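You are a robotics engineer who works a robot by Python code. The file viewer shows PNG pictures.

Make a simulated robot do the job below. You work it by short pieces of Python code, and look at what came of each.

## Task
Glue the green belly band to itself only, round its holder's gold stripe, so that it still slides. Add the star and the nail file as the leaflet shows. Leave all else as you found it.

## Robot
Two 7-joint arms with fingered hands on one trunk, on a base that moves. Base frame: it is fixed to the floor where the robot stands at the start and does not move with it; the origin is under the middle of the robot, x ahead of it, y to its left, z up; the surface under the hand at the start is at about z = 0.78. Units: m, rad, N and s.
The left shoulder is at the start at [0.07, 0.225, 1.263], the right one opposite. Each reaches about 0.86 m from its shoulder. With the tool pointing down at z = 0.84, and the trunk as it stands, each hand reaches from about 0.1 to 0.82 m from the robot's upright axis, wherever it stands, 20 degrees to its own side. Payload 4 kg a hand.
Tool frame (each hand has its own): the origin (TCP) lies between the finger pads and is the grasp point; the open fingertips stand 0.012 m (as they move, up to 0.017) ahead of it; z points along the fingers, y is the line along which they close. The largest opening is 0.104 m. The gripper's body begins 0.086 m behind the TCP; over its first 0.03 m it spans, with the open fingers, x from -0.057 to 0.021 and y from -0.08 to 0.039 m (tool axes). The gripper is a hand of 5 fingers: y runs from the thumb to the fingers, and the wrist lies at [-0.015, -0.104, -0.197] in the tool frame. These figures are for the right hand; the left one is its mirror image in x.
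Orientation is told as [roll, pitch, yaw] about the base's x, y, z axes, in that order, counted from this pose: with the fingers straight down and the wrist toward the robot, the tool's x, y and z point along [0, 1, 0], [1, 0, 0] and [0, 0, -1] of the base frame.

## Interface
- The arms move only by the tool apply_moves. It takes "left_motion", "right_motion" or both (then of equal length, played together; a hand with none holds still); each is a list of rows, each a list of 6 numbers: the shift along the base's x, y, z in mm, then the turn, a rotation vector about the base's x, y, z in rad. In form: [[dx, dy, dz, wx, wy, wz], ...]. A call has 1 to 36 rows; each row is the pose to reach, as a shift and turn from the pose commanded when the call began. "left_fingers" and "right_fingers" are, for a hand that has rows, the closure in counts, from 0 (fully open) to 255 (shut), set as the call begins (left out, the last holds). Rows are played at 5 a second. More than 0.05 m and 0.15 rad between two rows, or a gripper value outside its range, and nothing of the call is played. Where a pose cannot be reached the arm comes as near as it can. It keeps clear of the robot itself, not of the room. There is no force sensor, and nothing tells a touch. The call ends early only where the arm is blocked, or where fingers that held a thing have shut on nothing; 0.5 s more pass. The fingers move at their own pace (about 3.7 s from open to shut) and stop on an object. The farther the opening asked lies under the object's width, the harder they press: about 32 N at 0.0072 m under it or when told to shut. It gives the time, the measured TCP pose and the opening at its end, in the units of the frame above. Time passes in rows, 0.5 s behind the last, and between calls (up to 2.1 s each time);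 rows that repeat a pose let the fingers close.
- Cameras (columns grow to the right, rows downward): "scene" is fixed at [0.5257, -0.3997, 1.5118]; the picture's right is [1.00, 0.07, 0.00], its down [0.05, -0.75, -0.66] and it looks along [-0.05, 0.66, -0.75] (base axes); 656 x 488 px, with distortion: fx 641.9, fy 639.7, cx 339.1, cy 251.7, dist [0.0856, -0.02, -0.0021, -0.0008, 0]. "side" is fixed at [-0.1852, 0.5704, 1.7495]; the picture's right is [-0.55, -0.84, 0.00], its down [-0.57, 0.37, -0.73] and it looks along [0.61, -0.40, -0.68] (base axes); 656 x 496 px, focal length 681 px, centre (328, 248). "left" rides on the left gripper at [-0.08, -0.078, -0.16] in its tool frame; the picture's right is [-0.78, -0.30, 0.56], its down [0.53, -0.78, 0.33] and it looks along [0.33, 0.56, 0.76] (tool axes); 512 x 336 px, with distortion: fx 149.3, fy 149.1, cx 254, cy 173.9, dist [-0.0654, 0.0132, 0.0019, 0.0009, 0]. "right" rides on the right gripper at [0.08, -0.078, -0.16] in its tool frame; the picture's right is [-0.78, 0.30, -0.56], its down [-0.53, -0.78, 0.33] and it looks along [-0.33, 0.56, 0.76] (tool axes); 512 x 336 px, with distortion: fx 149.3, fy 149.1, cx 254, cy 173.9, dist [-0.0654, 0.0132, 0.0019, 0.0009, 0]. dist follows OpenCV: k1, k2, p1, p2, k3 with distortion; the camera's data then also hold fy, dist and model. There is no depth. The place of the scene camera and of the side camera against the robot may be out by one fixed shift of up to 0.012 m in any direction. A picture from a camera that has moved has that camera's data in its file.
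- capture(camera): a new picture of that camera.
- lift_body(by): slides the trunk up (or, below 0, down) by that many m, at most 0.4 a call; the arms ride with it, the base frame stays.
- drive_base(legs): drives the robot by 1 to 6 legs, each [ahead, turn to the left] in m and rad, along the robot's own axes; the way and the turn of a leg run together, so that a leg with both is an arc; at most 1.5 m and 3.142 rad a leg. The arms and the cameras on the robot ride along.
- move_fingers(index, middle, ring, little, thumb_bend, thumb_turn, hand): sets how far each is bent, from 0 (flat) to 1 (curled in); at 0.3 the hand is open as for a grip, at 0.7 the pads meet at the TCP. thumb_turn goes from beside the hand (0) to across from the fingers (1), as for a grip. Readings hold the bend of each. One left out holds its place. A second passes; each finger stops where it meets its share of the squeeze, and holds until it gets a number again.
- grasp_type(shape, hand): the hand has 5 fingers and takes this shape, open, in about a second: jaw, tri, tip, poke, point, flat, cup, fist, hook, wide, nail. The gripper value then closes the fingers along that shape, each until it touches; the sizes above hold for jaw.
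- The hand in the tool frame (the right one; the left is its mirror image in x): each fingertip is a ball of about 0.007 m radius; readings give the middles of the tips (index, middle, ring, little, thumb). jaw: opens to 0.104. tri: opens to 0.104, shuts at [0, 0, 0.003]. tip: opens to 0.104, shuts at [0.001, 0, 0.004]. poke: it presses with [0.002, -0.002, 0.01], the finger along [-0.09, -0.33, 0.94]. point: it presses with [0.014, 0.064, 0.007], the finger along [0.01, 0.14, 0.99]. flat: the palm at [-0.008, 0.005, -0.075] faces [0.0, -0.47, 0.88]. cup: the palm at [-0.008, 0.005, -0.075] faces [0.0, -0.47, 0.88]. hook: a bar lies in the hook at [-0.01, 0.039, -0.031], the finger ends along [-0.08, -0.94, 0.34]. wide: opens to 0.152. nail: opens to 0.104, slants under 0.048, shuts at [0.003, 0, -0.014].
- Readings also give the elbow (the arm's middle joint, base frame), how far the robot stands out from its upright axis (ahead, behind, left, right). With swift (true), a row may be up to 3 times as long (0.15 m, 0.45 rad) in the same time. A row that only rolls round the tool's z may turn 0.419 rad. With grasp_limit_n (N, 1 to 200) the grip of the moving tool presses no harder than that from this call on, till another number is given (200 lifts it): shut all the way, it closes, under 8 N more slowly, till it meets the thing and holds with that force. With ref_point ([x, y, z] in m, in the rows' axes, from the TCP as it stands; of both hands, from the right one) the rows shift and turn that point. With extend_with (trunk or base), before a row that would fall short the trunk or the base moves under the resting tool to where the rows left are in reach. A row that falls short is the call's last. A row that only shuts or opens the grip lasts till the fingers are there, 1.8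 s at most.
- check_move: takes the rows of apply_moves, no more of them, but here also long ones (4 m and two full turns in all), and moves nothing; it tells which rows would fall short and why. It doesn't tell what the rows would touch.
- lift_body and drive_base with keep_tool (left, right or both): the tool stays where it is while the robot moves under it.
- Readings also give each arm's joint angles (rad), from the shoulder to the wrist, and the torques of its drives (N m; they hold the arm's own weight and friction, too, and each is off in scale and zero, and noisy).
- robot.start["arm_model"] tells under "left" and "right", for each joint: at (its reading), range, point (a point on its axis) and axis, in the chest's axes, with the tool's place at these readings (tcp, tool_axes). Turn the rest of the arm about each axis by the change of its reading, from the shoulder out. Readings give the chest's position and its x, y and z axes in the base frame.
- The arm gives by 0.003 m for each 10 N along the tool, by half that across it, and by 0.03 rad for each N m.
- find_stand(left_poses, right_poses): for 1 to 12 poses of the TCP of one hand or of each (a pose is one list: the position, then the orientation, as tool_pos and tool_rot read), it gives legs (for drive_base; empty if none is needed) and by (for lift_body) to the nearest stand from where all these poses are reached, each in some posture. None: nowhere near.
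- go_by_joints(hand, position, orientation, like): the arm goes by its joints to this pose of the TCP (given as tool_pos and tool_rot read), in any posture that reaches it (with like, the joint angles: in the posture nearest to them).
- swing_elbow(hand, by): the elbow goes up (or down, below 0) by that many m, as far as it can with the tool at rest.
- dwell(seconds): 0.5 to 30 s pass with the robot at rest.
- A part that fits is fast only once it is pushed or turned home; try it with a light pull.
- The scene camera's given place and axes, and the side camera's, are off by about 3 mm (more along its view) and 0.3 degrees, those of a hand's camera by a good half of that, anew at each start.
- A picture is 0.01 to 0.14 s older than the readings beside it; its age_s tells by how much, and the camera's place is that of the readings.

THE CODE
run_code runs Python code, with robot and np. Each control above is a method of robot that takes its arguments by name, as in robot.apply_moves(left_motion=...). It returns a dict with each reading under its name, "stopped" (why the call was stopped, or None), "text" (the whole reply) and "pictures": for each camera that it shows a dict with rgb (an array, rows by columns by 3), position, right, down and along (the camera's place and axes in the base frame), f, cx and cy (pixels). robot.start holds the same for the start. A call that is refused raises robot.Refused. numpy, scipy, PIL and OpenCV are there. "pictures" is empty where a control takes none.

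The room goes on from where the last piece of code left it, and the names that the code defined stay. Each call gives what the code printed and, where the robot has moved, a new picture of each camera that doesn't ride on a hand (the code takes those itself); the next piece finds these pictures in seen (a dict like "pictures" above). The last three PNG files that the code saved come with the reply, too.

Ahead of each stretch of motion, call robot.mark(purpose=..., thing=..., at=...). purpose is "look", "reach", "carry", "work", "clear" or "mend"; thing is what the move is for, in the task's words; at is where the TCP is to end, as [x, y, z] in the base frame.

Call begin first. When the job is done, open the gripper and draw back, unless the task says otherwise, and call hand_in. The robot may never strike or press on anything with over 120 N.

Request:
begin()

```text
The code runs in /workdir/runs/start0.
clock: 0.0
left_tool_pos: [0.3609, 0.3276, 0.9724]
left_tool_rot: [-0.001, 0.001, -0.001]
left_width: 0.1038
left_shape: jaw
left_bend: [0.3, 0.3, 0.3, 0.3, 0.3, 0.97]
left_fingertips: [[-0.0062, 0.0584, 0.0034], [0.0109, 0.0593, 0.0033], [0.0284, 0.0599, 0.0], [0.0425, 0.0574, -0.0193], [-0.0003, -0.0589, 0.002]]
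left_joint angles: [-0.4, 0.792, 0.337, 2.503, 0.679, -1.436, 0.454]
left_joint torques: [2.41, 8.18, 3.64, 3.6, -0.31, 0.72, -0.07]
left_elbow: [-0.0023, 0.4634, 1.0446]
right_tool_pos: [0.4338, -0.0768, 0.9072]
right_tool_rot: [0.001, 0.0, -0.001]
right_width: 0.1037
right_shape: jaw
right_bend: [0.3, 0.3, 0.3, 0.3, 0.3, 0.97]
right_fingertips: [[0.0055, 0.0579, 0.003], [-0.0111, 0.0588, 0.0038], [-0.0277, 0.0593, -0.0001], [-0.0426, 0.0565, -0.019], [0.0001, -0.059, 0.002]]
right_joint angles: [0.478, 0.485, -0.986, 2.182, 0.115, -1.682, 1.07]
right_joint torques: [7.81, 0.9, 5.14, 3.79, -0.51, 0.37, -0.04]
right_elbow: [0.218, -0.3633, 1.001]
trunk travel left (down, up): [-0.758, 0.182]
robot x, y, heading: [0.0011, -0.0021, 0.004]
stands out: [0.51, 0.27, 0.545, 0.439]
chest position: [0.0003, -0.0008, 1.2641]
chest axes: [[1.0, 0.0, -0.0001], [0.0, 1.0, -0.0001], [0.0001, 0.0001, 1.0]]
at 0 s; pictures: scene, side
```

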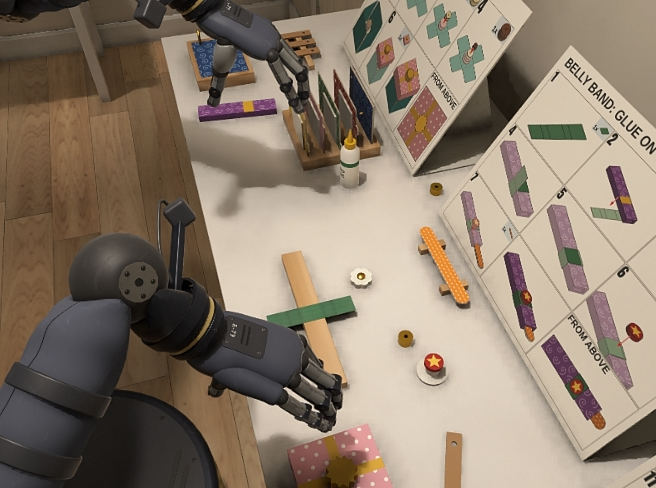

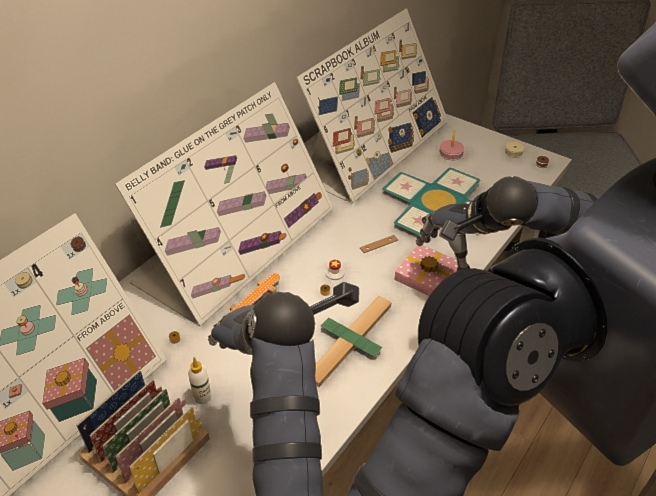

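```python
import numpy as np, cv2
from PIL import Image
print(robot.start.keys())
print(robot.start['text'])
P=robot.start['pictures']
for k,v in P.items():
    print(k,{a:(b if a!='rgb' else b.shape) for a,b in v.items()})
def crop(p,box,s,name):
    im=Image.fromarray(p['rgb'] if isinstance(p,dict) else p).crop(box)
    im=im.resize((int(im.width*s),int(im.height*s)),Image.LANCZOS); im.save(name)
crop(P['scene'],(430,30,656,480),3,'a.png')
crop(P['side'],(110,70,350,340),4,'b.png')
print(robot.start['arm_model'])
```

```text
dict_keys(['stopped', 'text', 'clock', 'left_tool_pos', 'left_tool_rot', 'left_width', 'left_shape', 'left_bend', 'left_fingertips', 'left_joint angles', 'left_joint torques', 'left_elbow', 'right_tool_pos', 'right_tool_rot', 'right_width', 'right_shape', 'right_bend', 'right_fingertips', 'right_joint angles', 'right_joint torques', 'right_elbow', 'trunk travel left (down, up)', 'robot x, y, heading', 'stands out', 'chest position', 'chest axes', 'pictures', 'arm_model'])
clock: 0.0
left_tool_pos: [0.3609, 0.3276, 0.9724]
left_tool_rot: [-0.001, 0.001, -0.001]
left_width: 0.1038
left_shape: jaw
left_bend: [0.3, 0.3, 0.3, 0.3, 0.3, 0.97]
left_fingertips: [[-0.0062, 0.0584, 0.0034], [0.0109, 0.0593, 0.0033], [0.0284, 0.0599, 0.0], [0.0425, 0.0574, -0.0193], [-0.0003, -0.0589, 0.002]]
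left_joint angles: [-0.4, 0.792, 0.337, 2.503, 0.679, -1.436, 0.454]
left_joint torques: [2.41, 8.18, 3.64, 3.6, -0.31, 0.72, -0.07]
left_elbow: [-0.0023, 0.4634, 1.0446]
right_tool_pos: [0.4338, -0.0768, 0.9072]
right_tool_rot: [0.001, 0.0, -0.001]
right_width: 0.1037
right_shape: jaw
right_bend: [0.3, 0.3, 0.3, 0.3, 0.3, 0.97]
right_fingertips: [[0.0055, 0.0579, 0.003], [-0.0111, 0.0588, 0.0038], [-0.0277, 0.0593, -0.0001], [-0.0426, 0.0565, -0.019], [0.0001, -0.059, 0.002]]
right_joint angles: [0.478, 0.485, -0.986, 2.182, 0.115, -1.682, 1.07]
right_joint torques: [7.81, 0.9, 5.14, 3.79, -0.51, 0.37, -0.04]
right_elbow: [0.218, -0.3633, 1.001]
trunk travel left (down, up): [-0.758, 0.182]
robot x, y, heading: [0.0011, -0.0021, 0.004]
stands out: [0.51, 0.27, 0.545, 0.439]
chest position: [0.0003, -0.0008, 1.2641]
chest axes: [[1.0, 0.0, -0.0001], [0.0, 1.0, -0.0001], [0.0001, 0.0001, 1.0]]
scene {'position': array([ 0.5257, -0.3997,  1.5118]), 'right': array([0.9975, 0.0703, 0.    ]), 'down': array([ 0.0527, -0.7487, -0.6608]), 'along': array([-0.0464,  0.6592, -0.7506]), 'f': 641.9, 'cx': 339.1, 'cy': 251.7, 'fy': 639.7, 'dist': array([ 0.0856, -0.02  , -0.0021, -0.0008,  0.    ]), 'model': 'radial', 'age_s': 0.032, 'rgb': (488, 656, 3)}
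right {'position': array([0.3572, 0.0016, 1.0681]), 'right': array([ 0.2968, -0.776 ,  0.5565]), 'down': array([-0.7771, -0.535 , -0.3316]), 'along': array([ 0.555 , -0.334 , -0.7618]), 'f': 149.3, 'cx': 254.0, 'cy': 173.9, 'fy': 149.1, 'dist': array([-0.0654,  0.0132,  0.0019,  0.0009,  0.    ]), 'model': 'radial', 'age_s': 0.05, 'rgb': (336, 512, 3)}
left {'position': array([0.2843, 0.2472, 1.1328]), 'right': array([-0.2956, -0.7771, -0.5557]), 'down': array([-0.7772,  0.5338, -0.3331]), 'along': array([ 0.5555,  0.3334, -0.7617]), 'f': 149.3, 'cx': 254.0, 'cy': 173.9, 'fy': 149.1, 'dist': array([-0.0654,  0.0132,  0.0019,  0.0009,  0.    ]), 'model': 'radial', 'age_s': 0.036, 'rgb': (336, 512, 3)}
side {'position': array([-0.1852,  0.5704,  1.7495]), 'right': array([-0.546 , -0.8378,  0.    ]), 'down': array([-0.5716,  0.3725, -0.7311]), 'along': array([ 0.6125, -0.3992, -0.6823]), 'f': 681.4, 'cx': 328.0, 'cy': 248.0, 'age_s': 0.03, 'rgb': (496, 656, 3)}
{'left': {'at': [-0.39933, 0.79203, 0.33615, 2.5035, 0.67911, -1.43728, 0.45291], 'range': [[-1.15192, 2.96706], [-0.40143, 2.56563], [-2.56563, 2.56563], [0.03491, 2.51327], [-2.86234, 2.86234], [-2.00713, 2.00713], [-3.00197, 3.00197]], 'point': [[0.0699, 0.1549, 0.0001], [0.0699, 0.2249, 0.0001], [0.0428, 0.2954, -0.064], [-0.001, 0.4644, -0.2164], [0.0897, 0.4336, -0.1839], [0.2566, 0.3422, -0.0933], [0.2897, 0.3422, -0.1372]], 'axis': [[0.0, -1.0, -0.0001], [0.9214, 0.0, -0.3887], [0.273, -0.7119, 0.647], [0.0427, -0.663, -0.7474], [-0.7918, 0.4338, -0.43], [-0.3495, -0.8991, -0.2635], [-0.6019, -0.0001, 0.7985]], 'slides': [False, False, False, False, False, False, False], 'tcp': [0.3611, 0.3272, -0.2905], 'tool_axes': [[0.0, 1.0, 0.0001], [1.0, 0.0, 0.0001], [0.0001, 0.0001, -1.0]]}, 'right': {'at': [0.47839,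 0.48433, -0.98663, 2.18096, 0.11537, -1.6818, 1.07024], 'range': [[-1.15192, 2.96706], [-0.40143, 2.56563], [-2.56563, 2.56563], [0.03491, 2.51327], [-2.86234, 2.86234], [-2.00713, 2.00713], [-3.00197, 3.00197]], 'point': [[0.0699, -0.1551, 0.0001], [0.0699, -0.2251, 0.0001], [0.1102, -0.2712, -0.0777], [0.2177, -0.364, -0.261], [0.2632, -0.2767, -0.2376], [0.3295, -0.0929, -0.1584], [0.3626, -0.0929, -0.2023]], 'axis': [[0.0, -1.0, -0.0001], [-0.8877, 0.0, -0.4605], [0.4075, -0.4656, -0.7856], [0.6222, -0.4881, 0.612], [0.3143, 0.8718, 0.3758], [0.7006, -0.4801, 0.5279], [0.6019, 0.0002, -0.7986]], 'slides': [False, False, False, False, False, False, False], 'tcp': [0.4339, -0.0779, -0.3557], 'tool_axes': [[0.0, 1.0, 0.0002], [1.0, 0.0, 0.0001], [0.0001, 0.0002, -1.0]]}}
at 0 s; pictures: a.png, b.png
```

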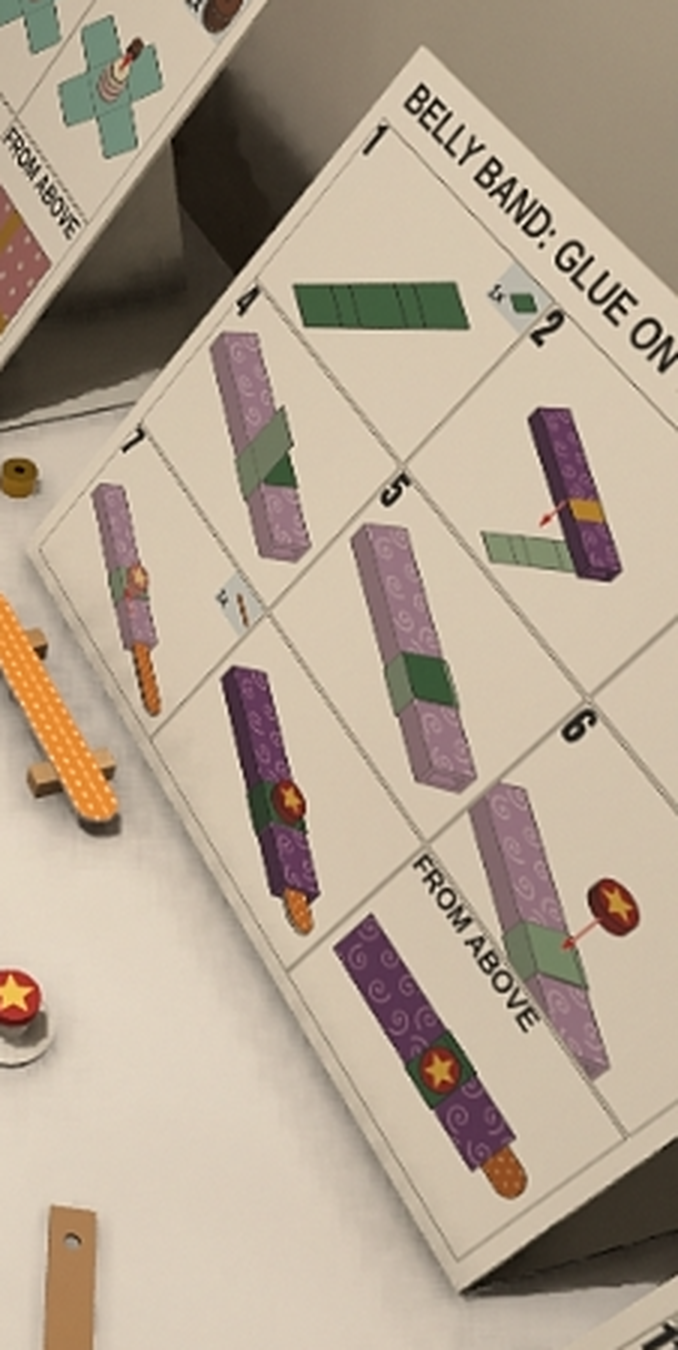

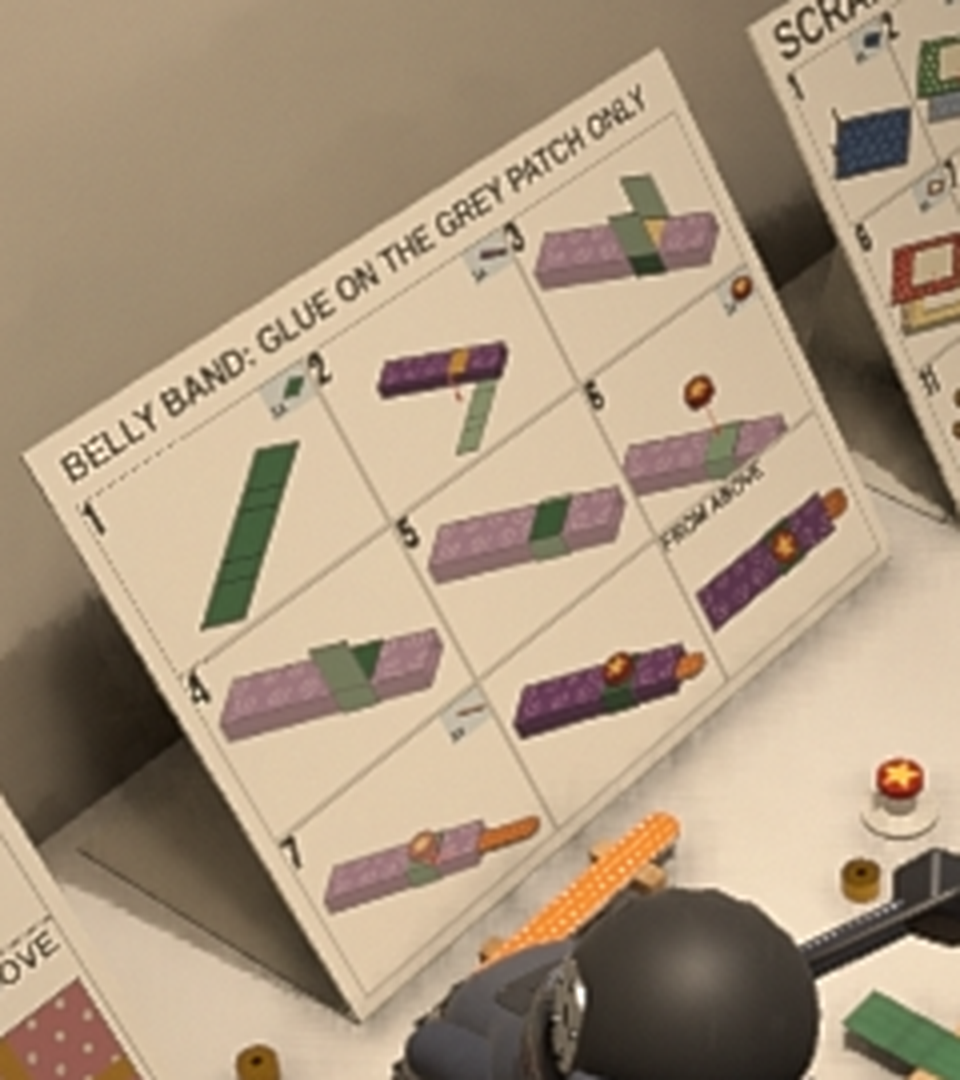

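```python
crop(P['scene'],(240,200,500,420),4,'a.png')
crop(P['left'],(0,0,512,336),2.5,'b.png')
crop(P['right'],(0,0,512,336),2.5,'c.png')
```

```text
at 0 s; pictures: a.png, b.png, c.png
```

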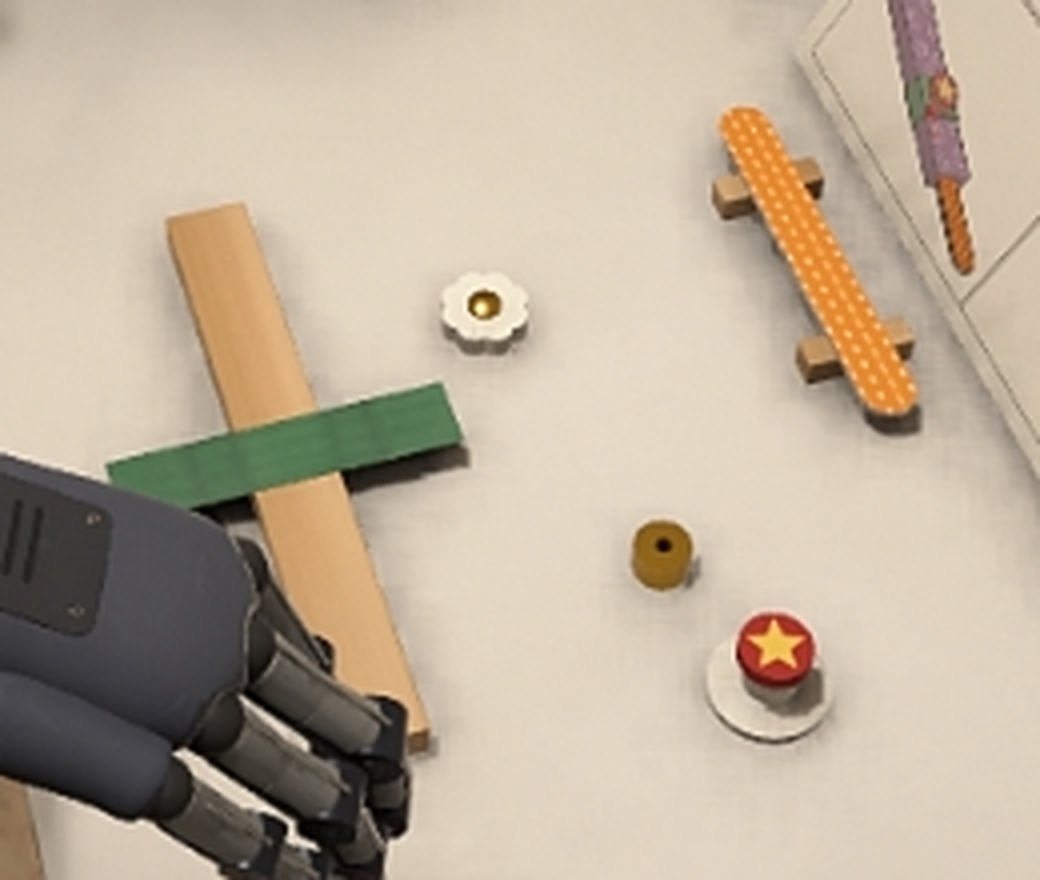

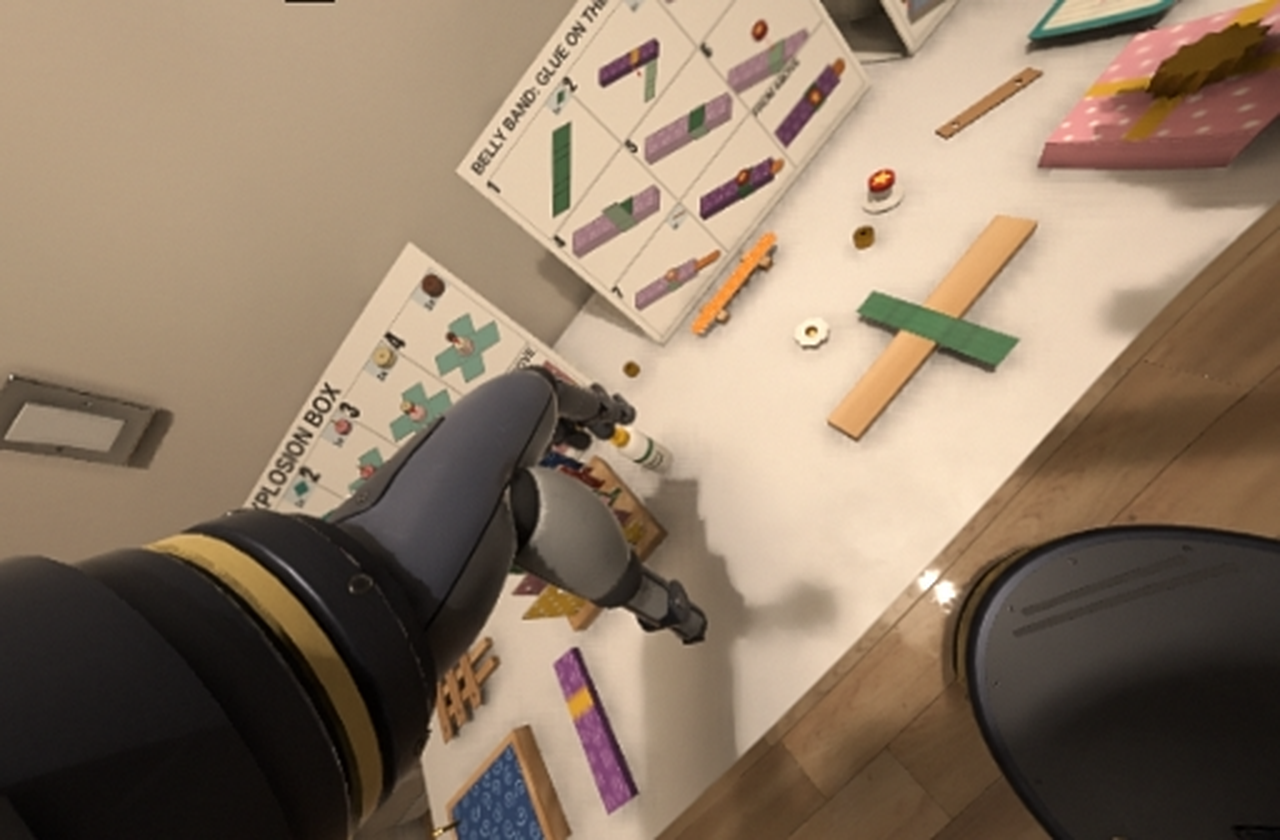

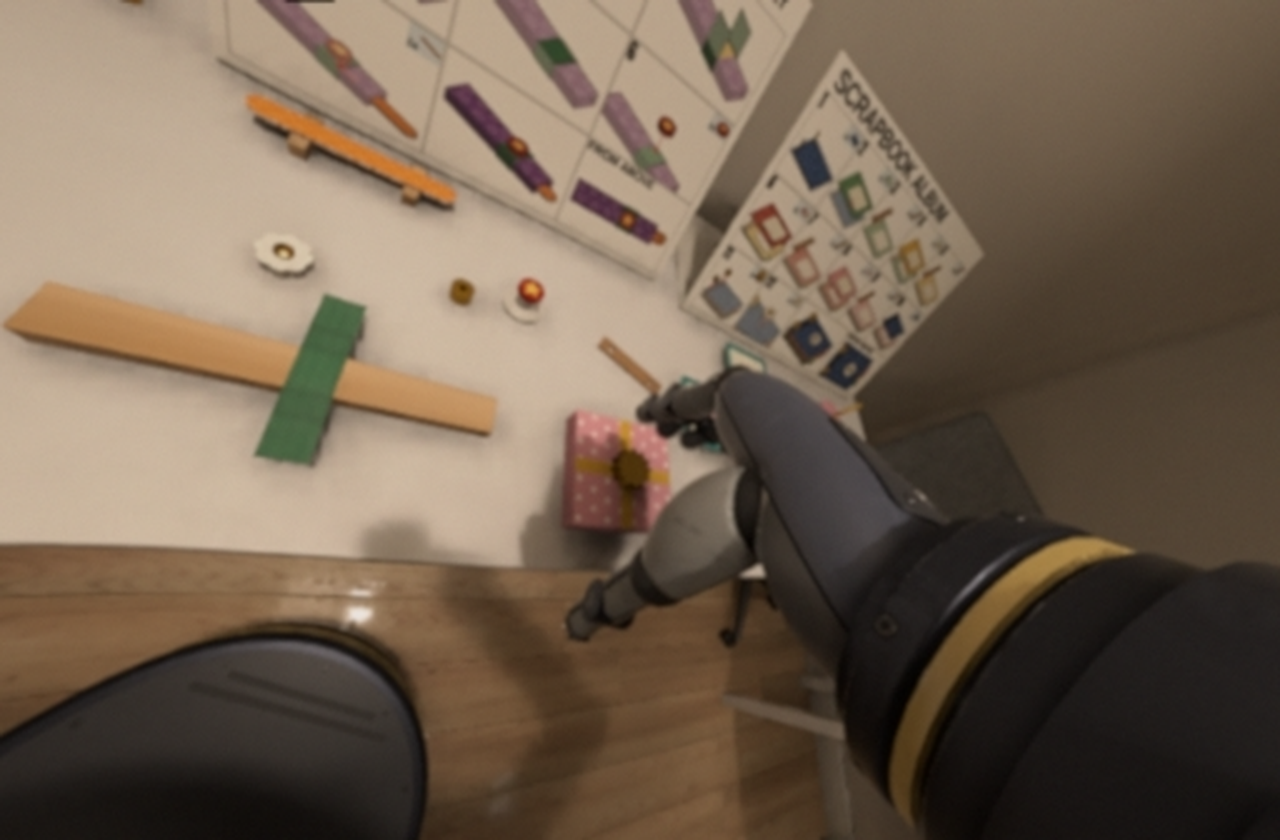

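```python
from scipy.spatial.transform import Rotation as Rot
from PIL import ImageDraw
def KD(p):
    K=np.array([[p['f'],0,p['cx']],[0,p.get('fy',p['f']),p['cy']],[0,0,1.]])
    return K,np.array(p.get('dist',np.zeros(5)),float)
def Rc(p):
    R=np.array([p['right'],p['down'],p['along']],float)
    u,s,vt=np.linalg.svd(R); return u@vt
def proj(p,X):
    X=np.asarray(X,float); sh=X.shape[:-1]; X=X.reshape(-1,3)
    c=(X-p['position'])@Rc(p).T
    K,D=KD(p)
    x=c[:,0]/c[:,2];y=c[:,1]/c[:,2];r2=x*x+y*y
    k=1+D[0]*r2+D[1]*r2**2+D[4]*r2**3
    xd=x*k+2*D[2]*x*y+D[3]*(r2+2*x*x); yd=y*k+D[2]*(r2+2*y*y)+2*D[3]*x*y
    uv=np.stack([K[0,0]*xd+K[0,2],K[1,1]*yd+K[1,2]],-1)
    uv[c[:,2]<=0.005]=-1e4
    return uv.reshape(sh+(2,))
def ray(p,uv):
    K,D=KD(p)
    n=cv2.undistortPointsIter(np.array(uv,float).reshape(1,1,2),K,D,None,None,(cv2.TERM_CRITERIA_COUNT|cv2.TERM_CRITERIA_EPS,100,1e-9)).ravel()
    d=Rc(p).T@np.array([n[0],n[1],1]); return d/np.linalg.norm(d)
def onz(p,uv,z):
    d=ray(p,uv); o=np.array(p['position']); return o+d*(z-o[2])/d[2]
def tri(obs):
    A=np.zeros((3,3));b=np.zeros(3)
    for p,uv in obs:
        d=ray(p,uv);M=np.eye(3)-np.outer(d,d);A+=M;b+=M@p['position']
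    X=np.linalg.solve(A,b)
    return X,[np.round(proj(p,X)-uv,1) for p,uv in obs]
def top(p,x0,x1,y0,y1,z,res=0.0004,name=None,grid=0.02):
    # picture: up=+x, left=+y
    xs=np.arange(x1,x0,-res); ys=np.arange(y1,y0,-res)
    X,Y=np.meshgrid(xs,ys,indexing='ij')
    uv=proj(p,np.stack([X,Y,np.full_like(X,z)],-1)).astype(np.float32)
    im=cv2.remap(p['rgb'],uv[...,0],uv[...,1],cv2.INTER_CUBIC)
    im=Image.fromarray(im); d=ImageDraw.Draw(im,'RGBA')
    if grid:
        for x in np.arange(np.ceil(x0/grid)*grid,x1,grid):
            r=(x1-x)/res; d.line([(0,r),(im.width,r)],fill=(0,0,255,50)); d.text((2,r),'%.3f'%x,fill=(0,0,255,255))
        for y in np.arange(np.ceil(y0/grid)*grid,y1,grid):
            c=(y1-y)/res; d.line([(c,0),(c,im.height)],fill=(0,0,255,50)); d.text((c,2),'%.3f'%y,fill=(0,0,255,255))
    if name: im.save(name)
    return im
def zoom(p,box,s,name=None,pts=None,tick=10,lines=None):
    x0,y0,x1,y1=box
    W=int((x1-x0)*s);H=int((y1-y0)*s)
    u=(x0+np.arange(W)/s).astype(np.float32); v=(y0+np.arange(H)/s).astype(np.float32)
    U,V=np.meshgrid(u,v)
    im=Image.fromarray(cv2.remap(p['rgb'],U,V,cv2.INTER_CUBIC)); d=ImageDraw.Draw(im,'RGBA')
    if tick:
        for a in range(int(np.ceil(x0/tick)*tick),int(x1),tick):
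            d.line([((a-x0)*s,0),((a-x0)*s,8)],fill=(0,0,255,255)); d.text(((a-x0)*s+2,8),str(a),fill=(0,0,255,255))
        for a in range(int(np.ceil(y0/tick)*tick),int(y1),tick):
            d.line([(0,(a-y0)*s),(8,(a-y0)*s)],fill=(0,0,255,255)); d.text((10,(a-y0)*s-5),str(a),fill=(0,0,255,255))
    if pts is not None:
        for X in pts:
            q=(proj(p,X)-[x0,y0])*s; d.ellipse([q[0]-2.5,q[1]-2.5,q[0]+2.5,q[1]+2.5],outline=(255,0,0,255))
    if lines is not None:
        for L in lines:
            L=np.array(L); LL=np.concatenate([np.linspace(L[i],L[i+1],8) for i in range(len(L)-1)])
            q=(proj(p,LL)-[x0,y0])*s; d.line([tuple(a) for a in q],fill=(0,255,255,200))
    if name: im.save(name)
    return im
np.set_printoptions(precision=4,suppress=True)
top(P['scene'],0.28,0.75,-0.15,0.75,0.78,0.0007,'a.png',0.05)
top(P['side'],0.28,0.75,-0.15,0.75,0.78,0.0007,'b.png',0.05)
top(P['left'],0.28,0.75,-0.15,0.75,0.78,0.0007,'c.png',0.05)
```

```text
at 0 s; pictures: a.png, b.png, c.png
```

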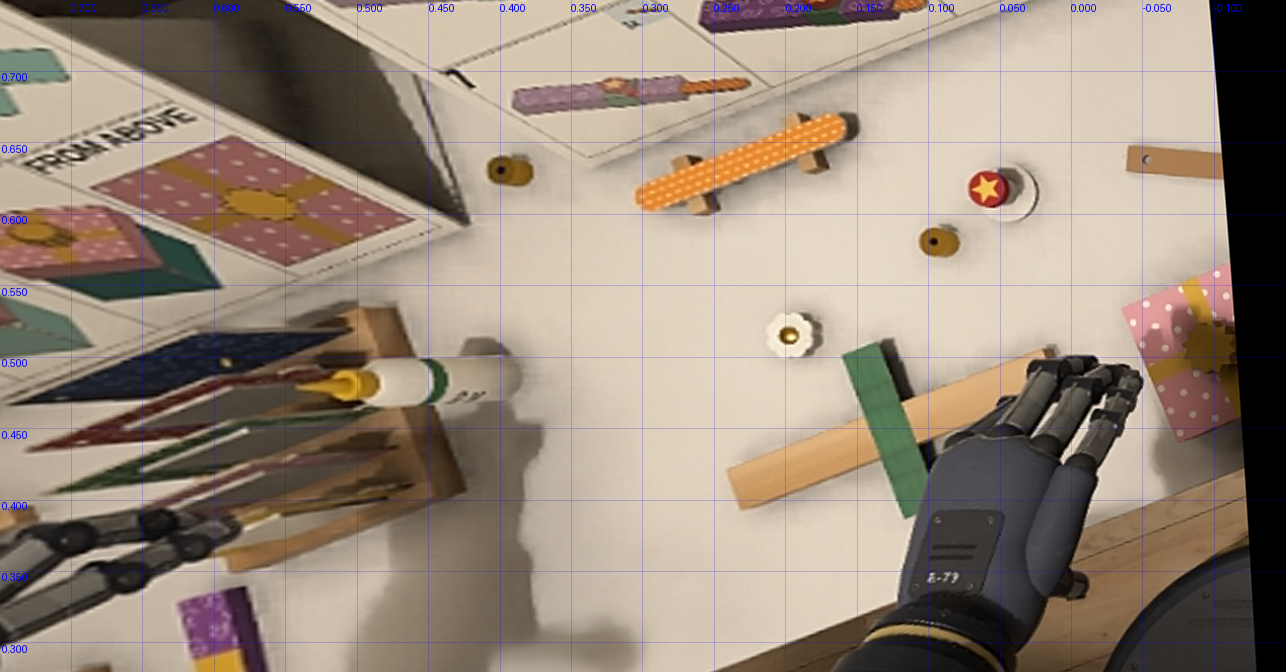

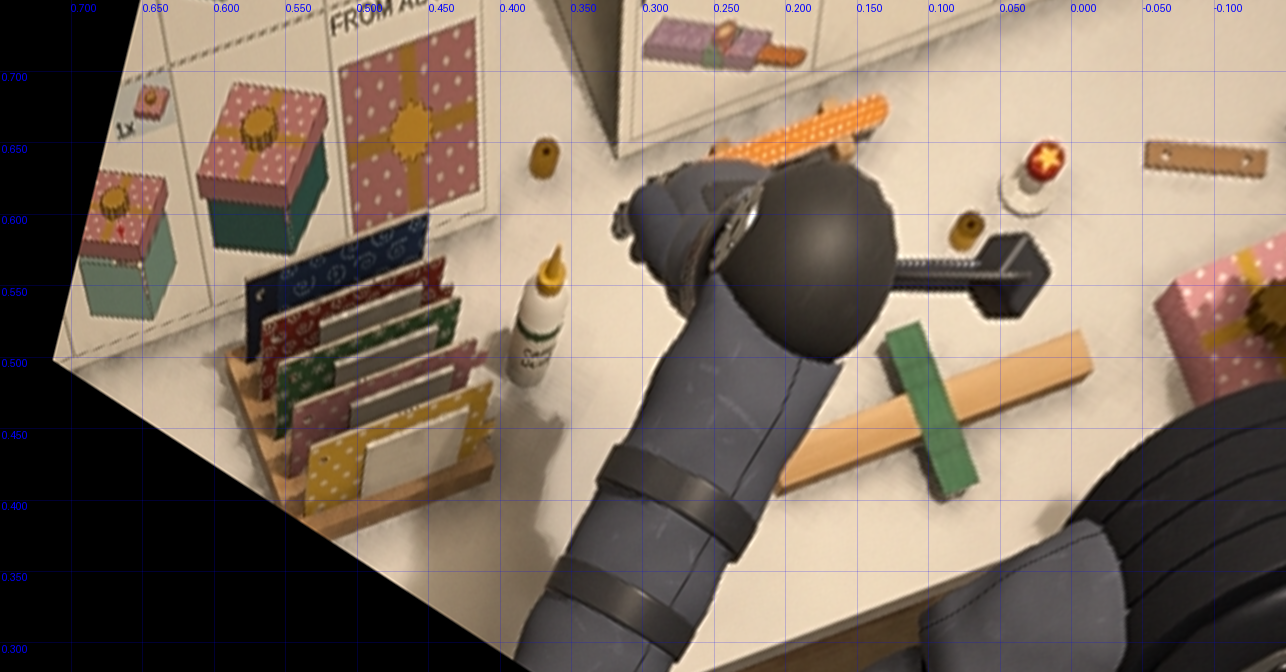

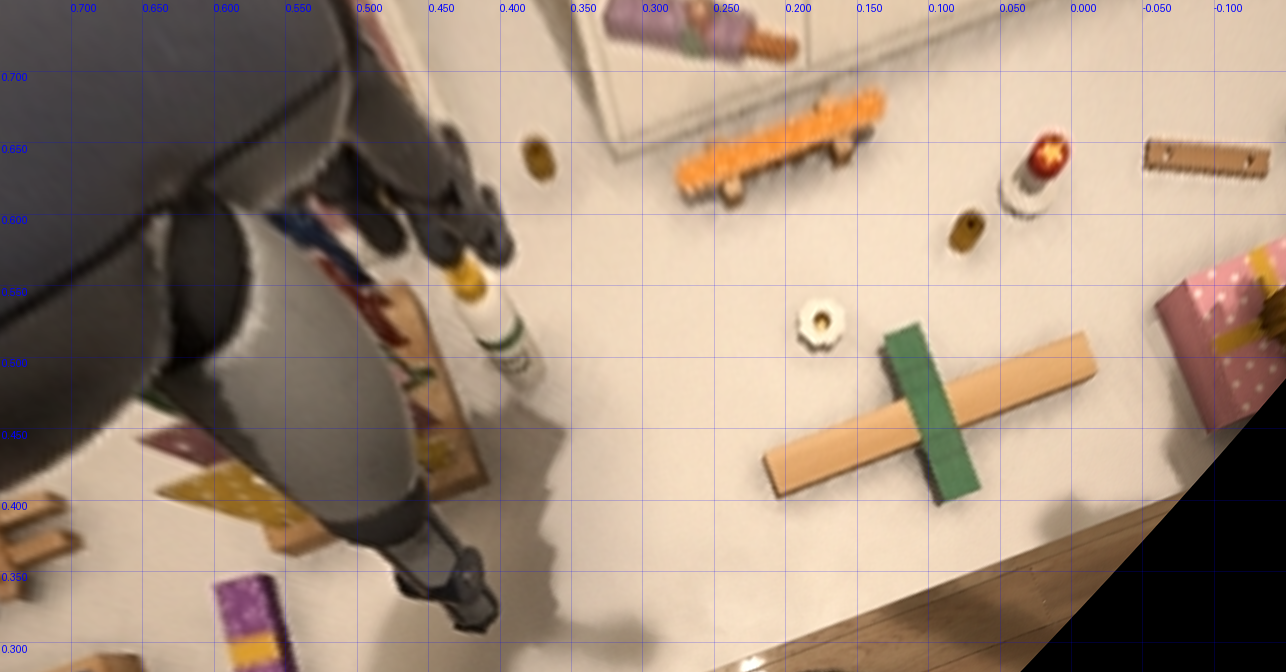

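```python
zoom(P['scene'],(255,240,385,400),7,'a.png')
zoom(P['side'],(300,250,420,395),8,'b.png')
zoom(P['left'],(310,60,430,185),9,'c.png')
```

```text
at 0 s; pictures: a.png, b.png, c.png
```

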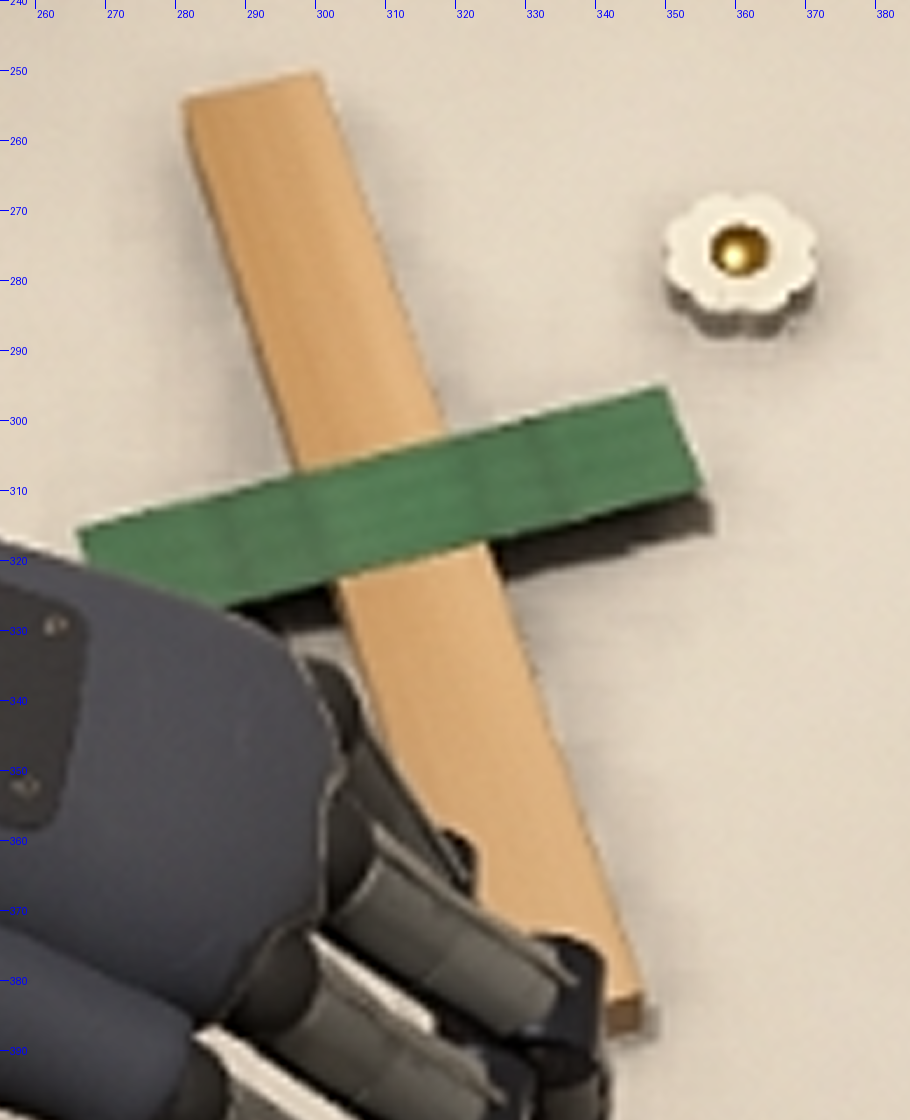

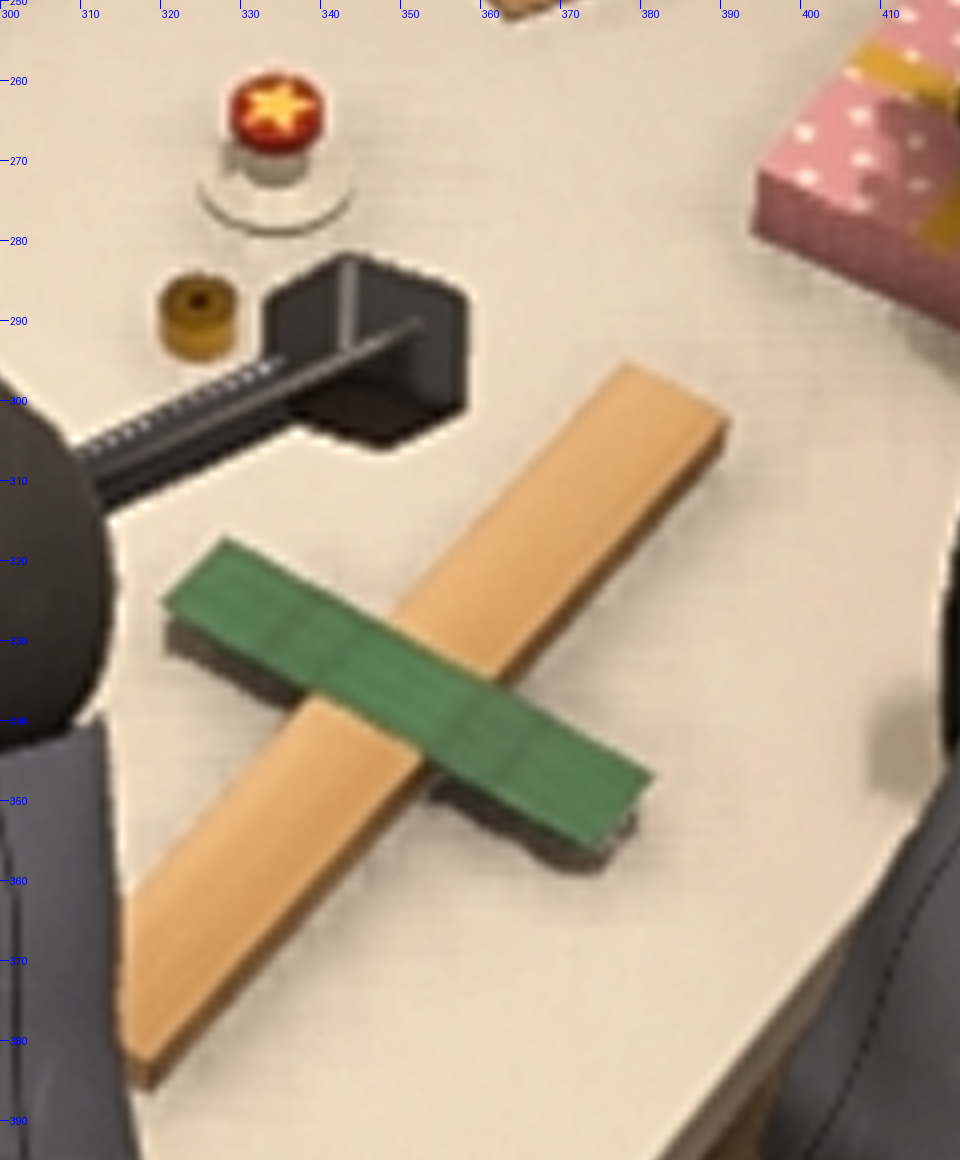

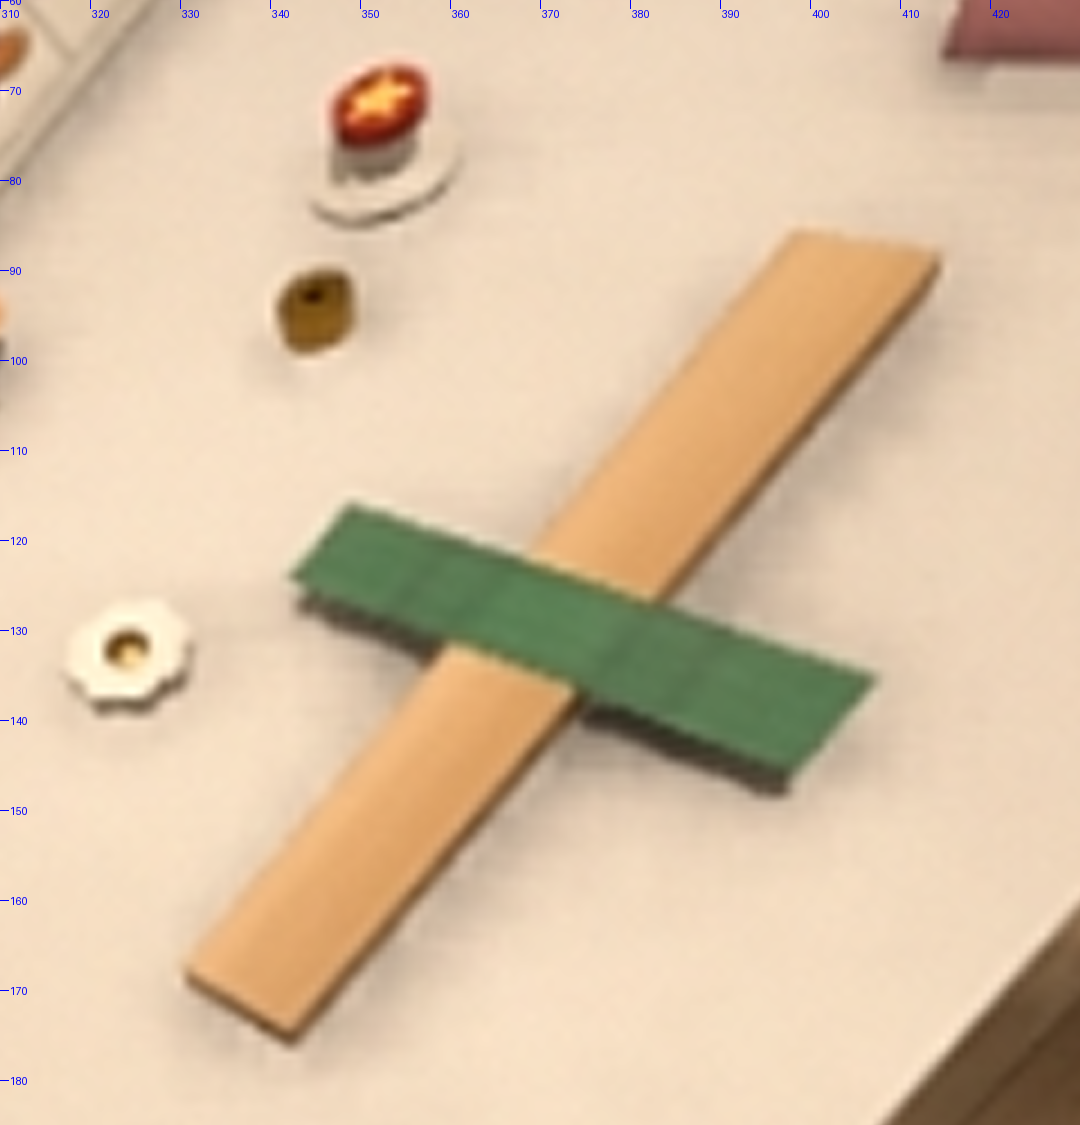

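```python
zoom(P['scene'],(185,85,375,200),7,'a.png')
zoom(P['left'],(200,245,280,335),11,'b.png')
zoom(P['right'],(0,90,230,200),6,'c.png')
```

```text
at 0 s; pictures: a.png, b.png, c.png
```

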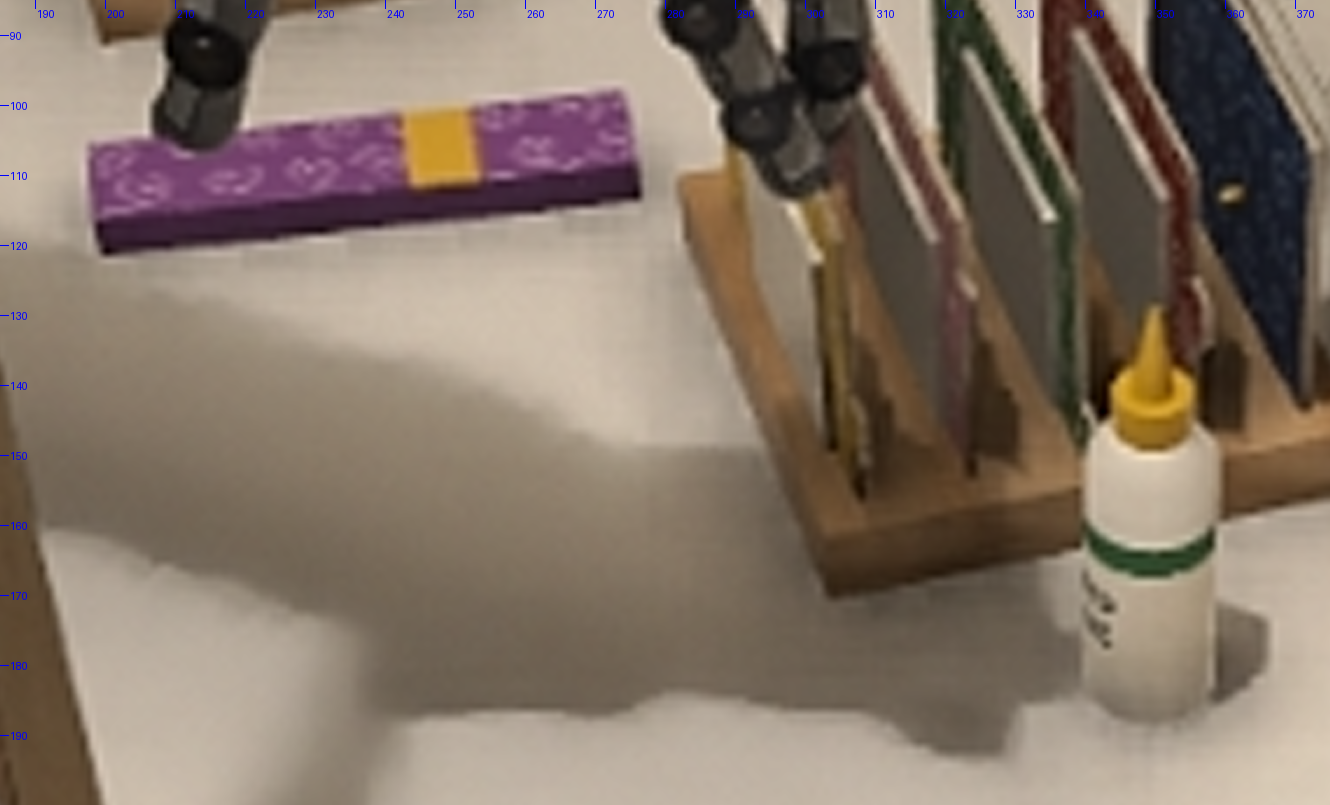

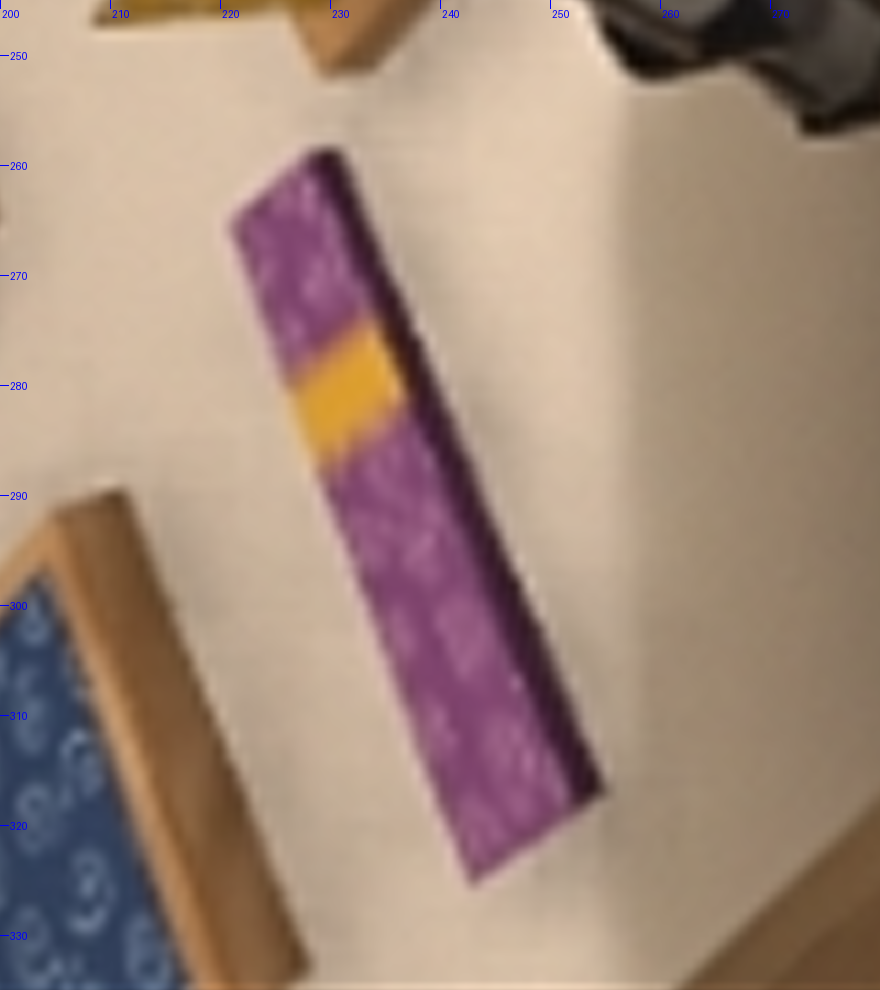

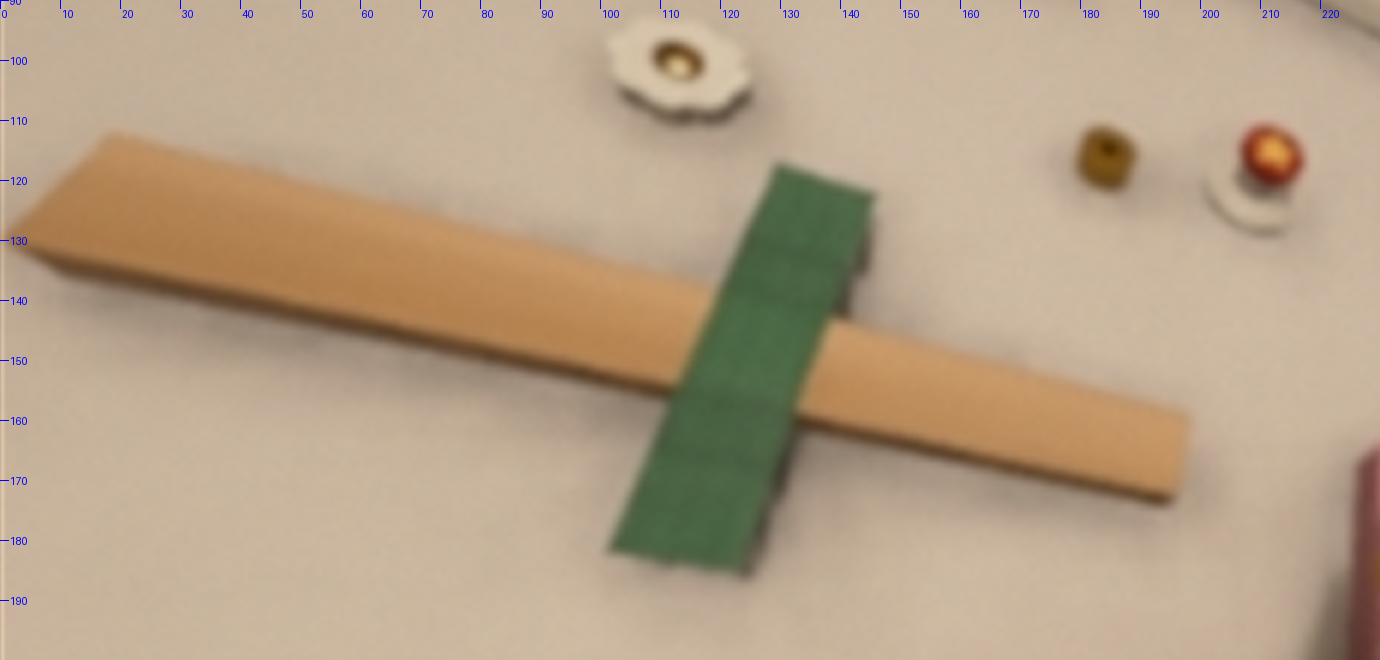

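```python
zoom(P['scene'],(385,170,485,460),4.5,'a.png')
zoom(P['side'],(150,225,410,420),5,'b.png')
zoom(P['left'],(235,15,425,200),6,'c.png')
```

```text
at 0 s; pictures: a.png, b.png, c.png
```

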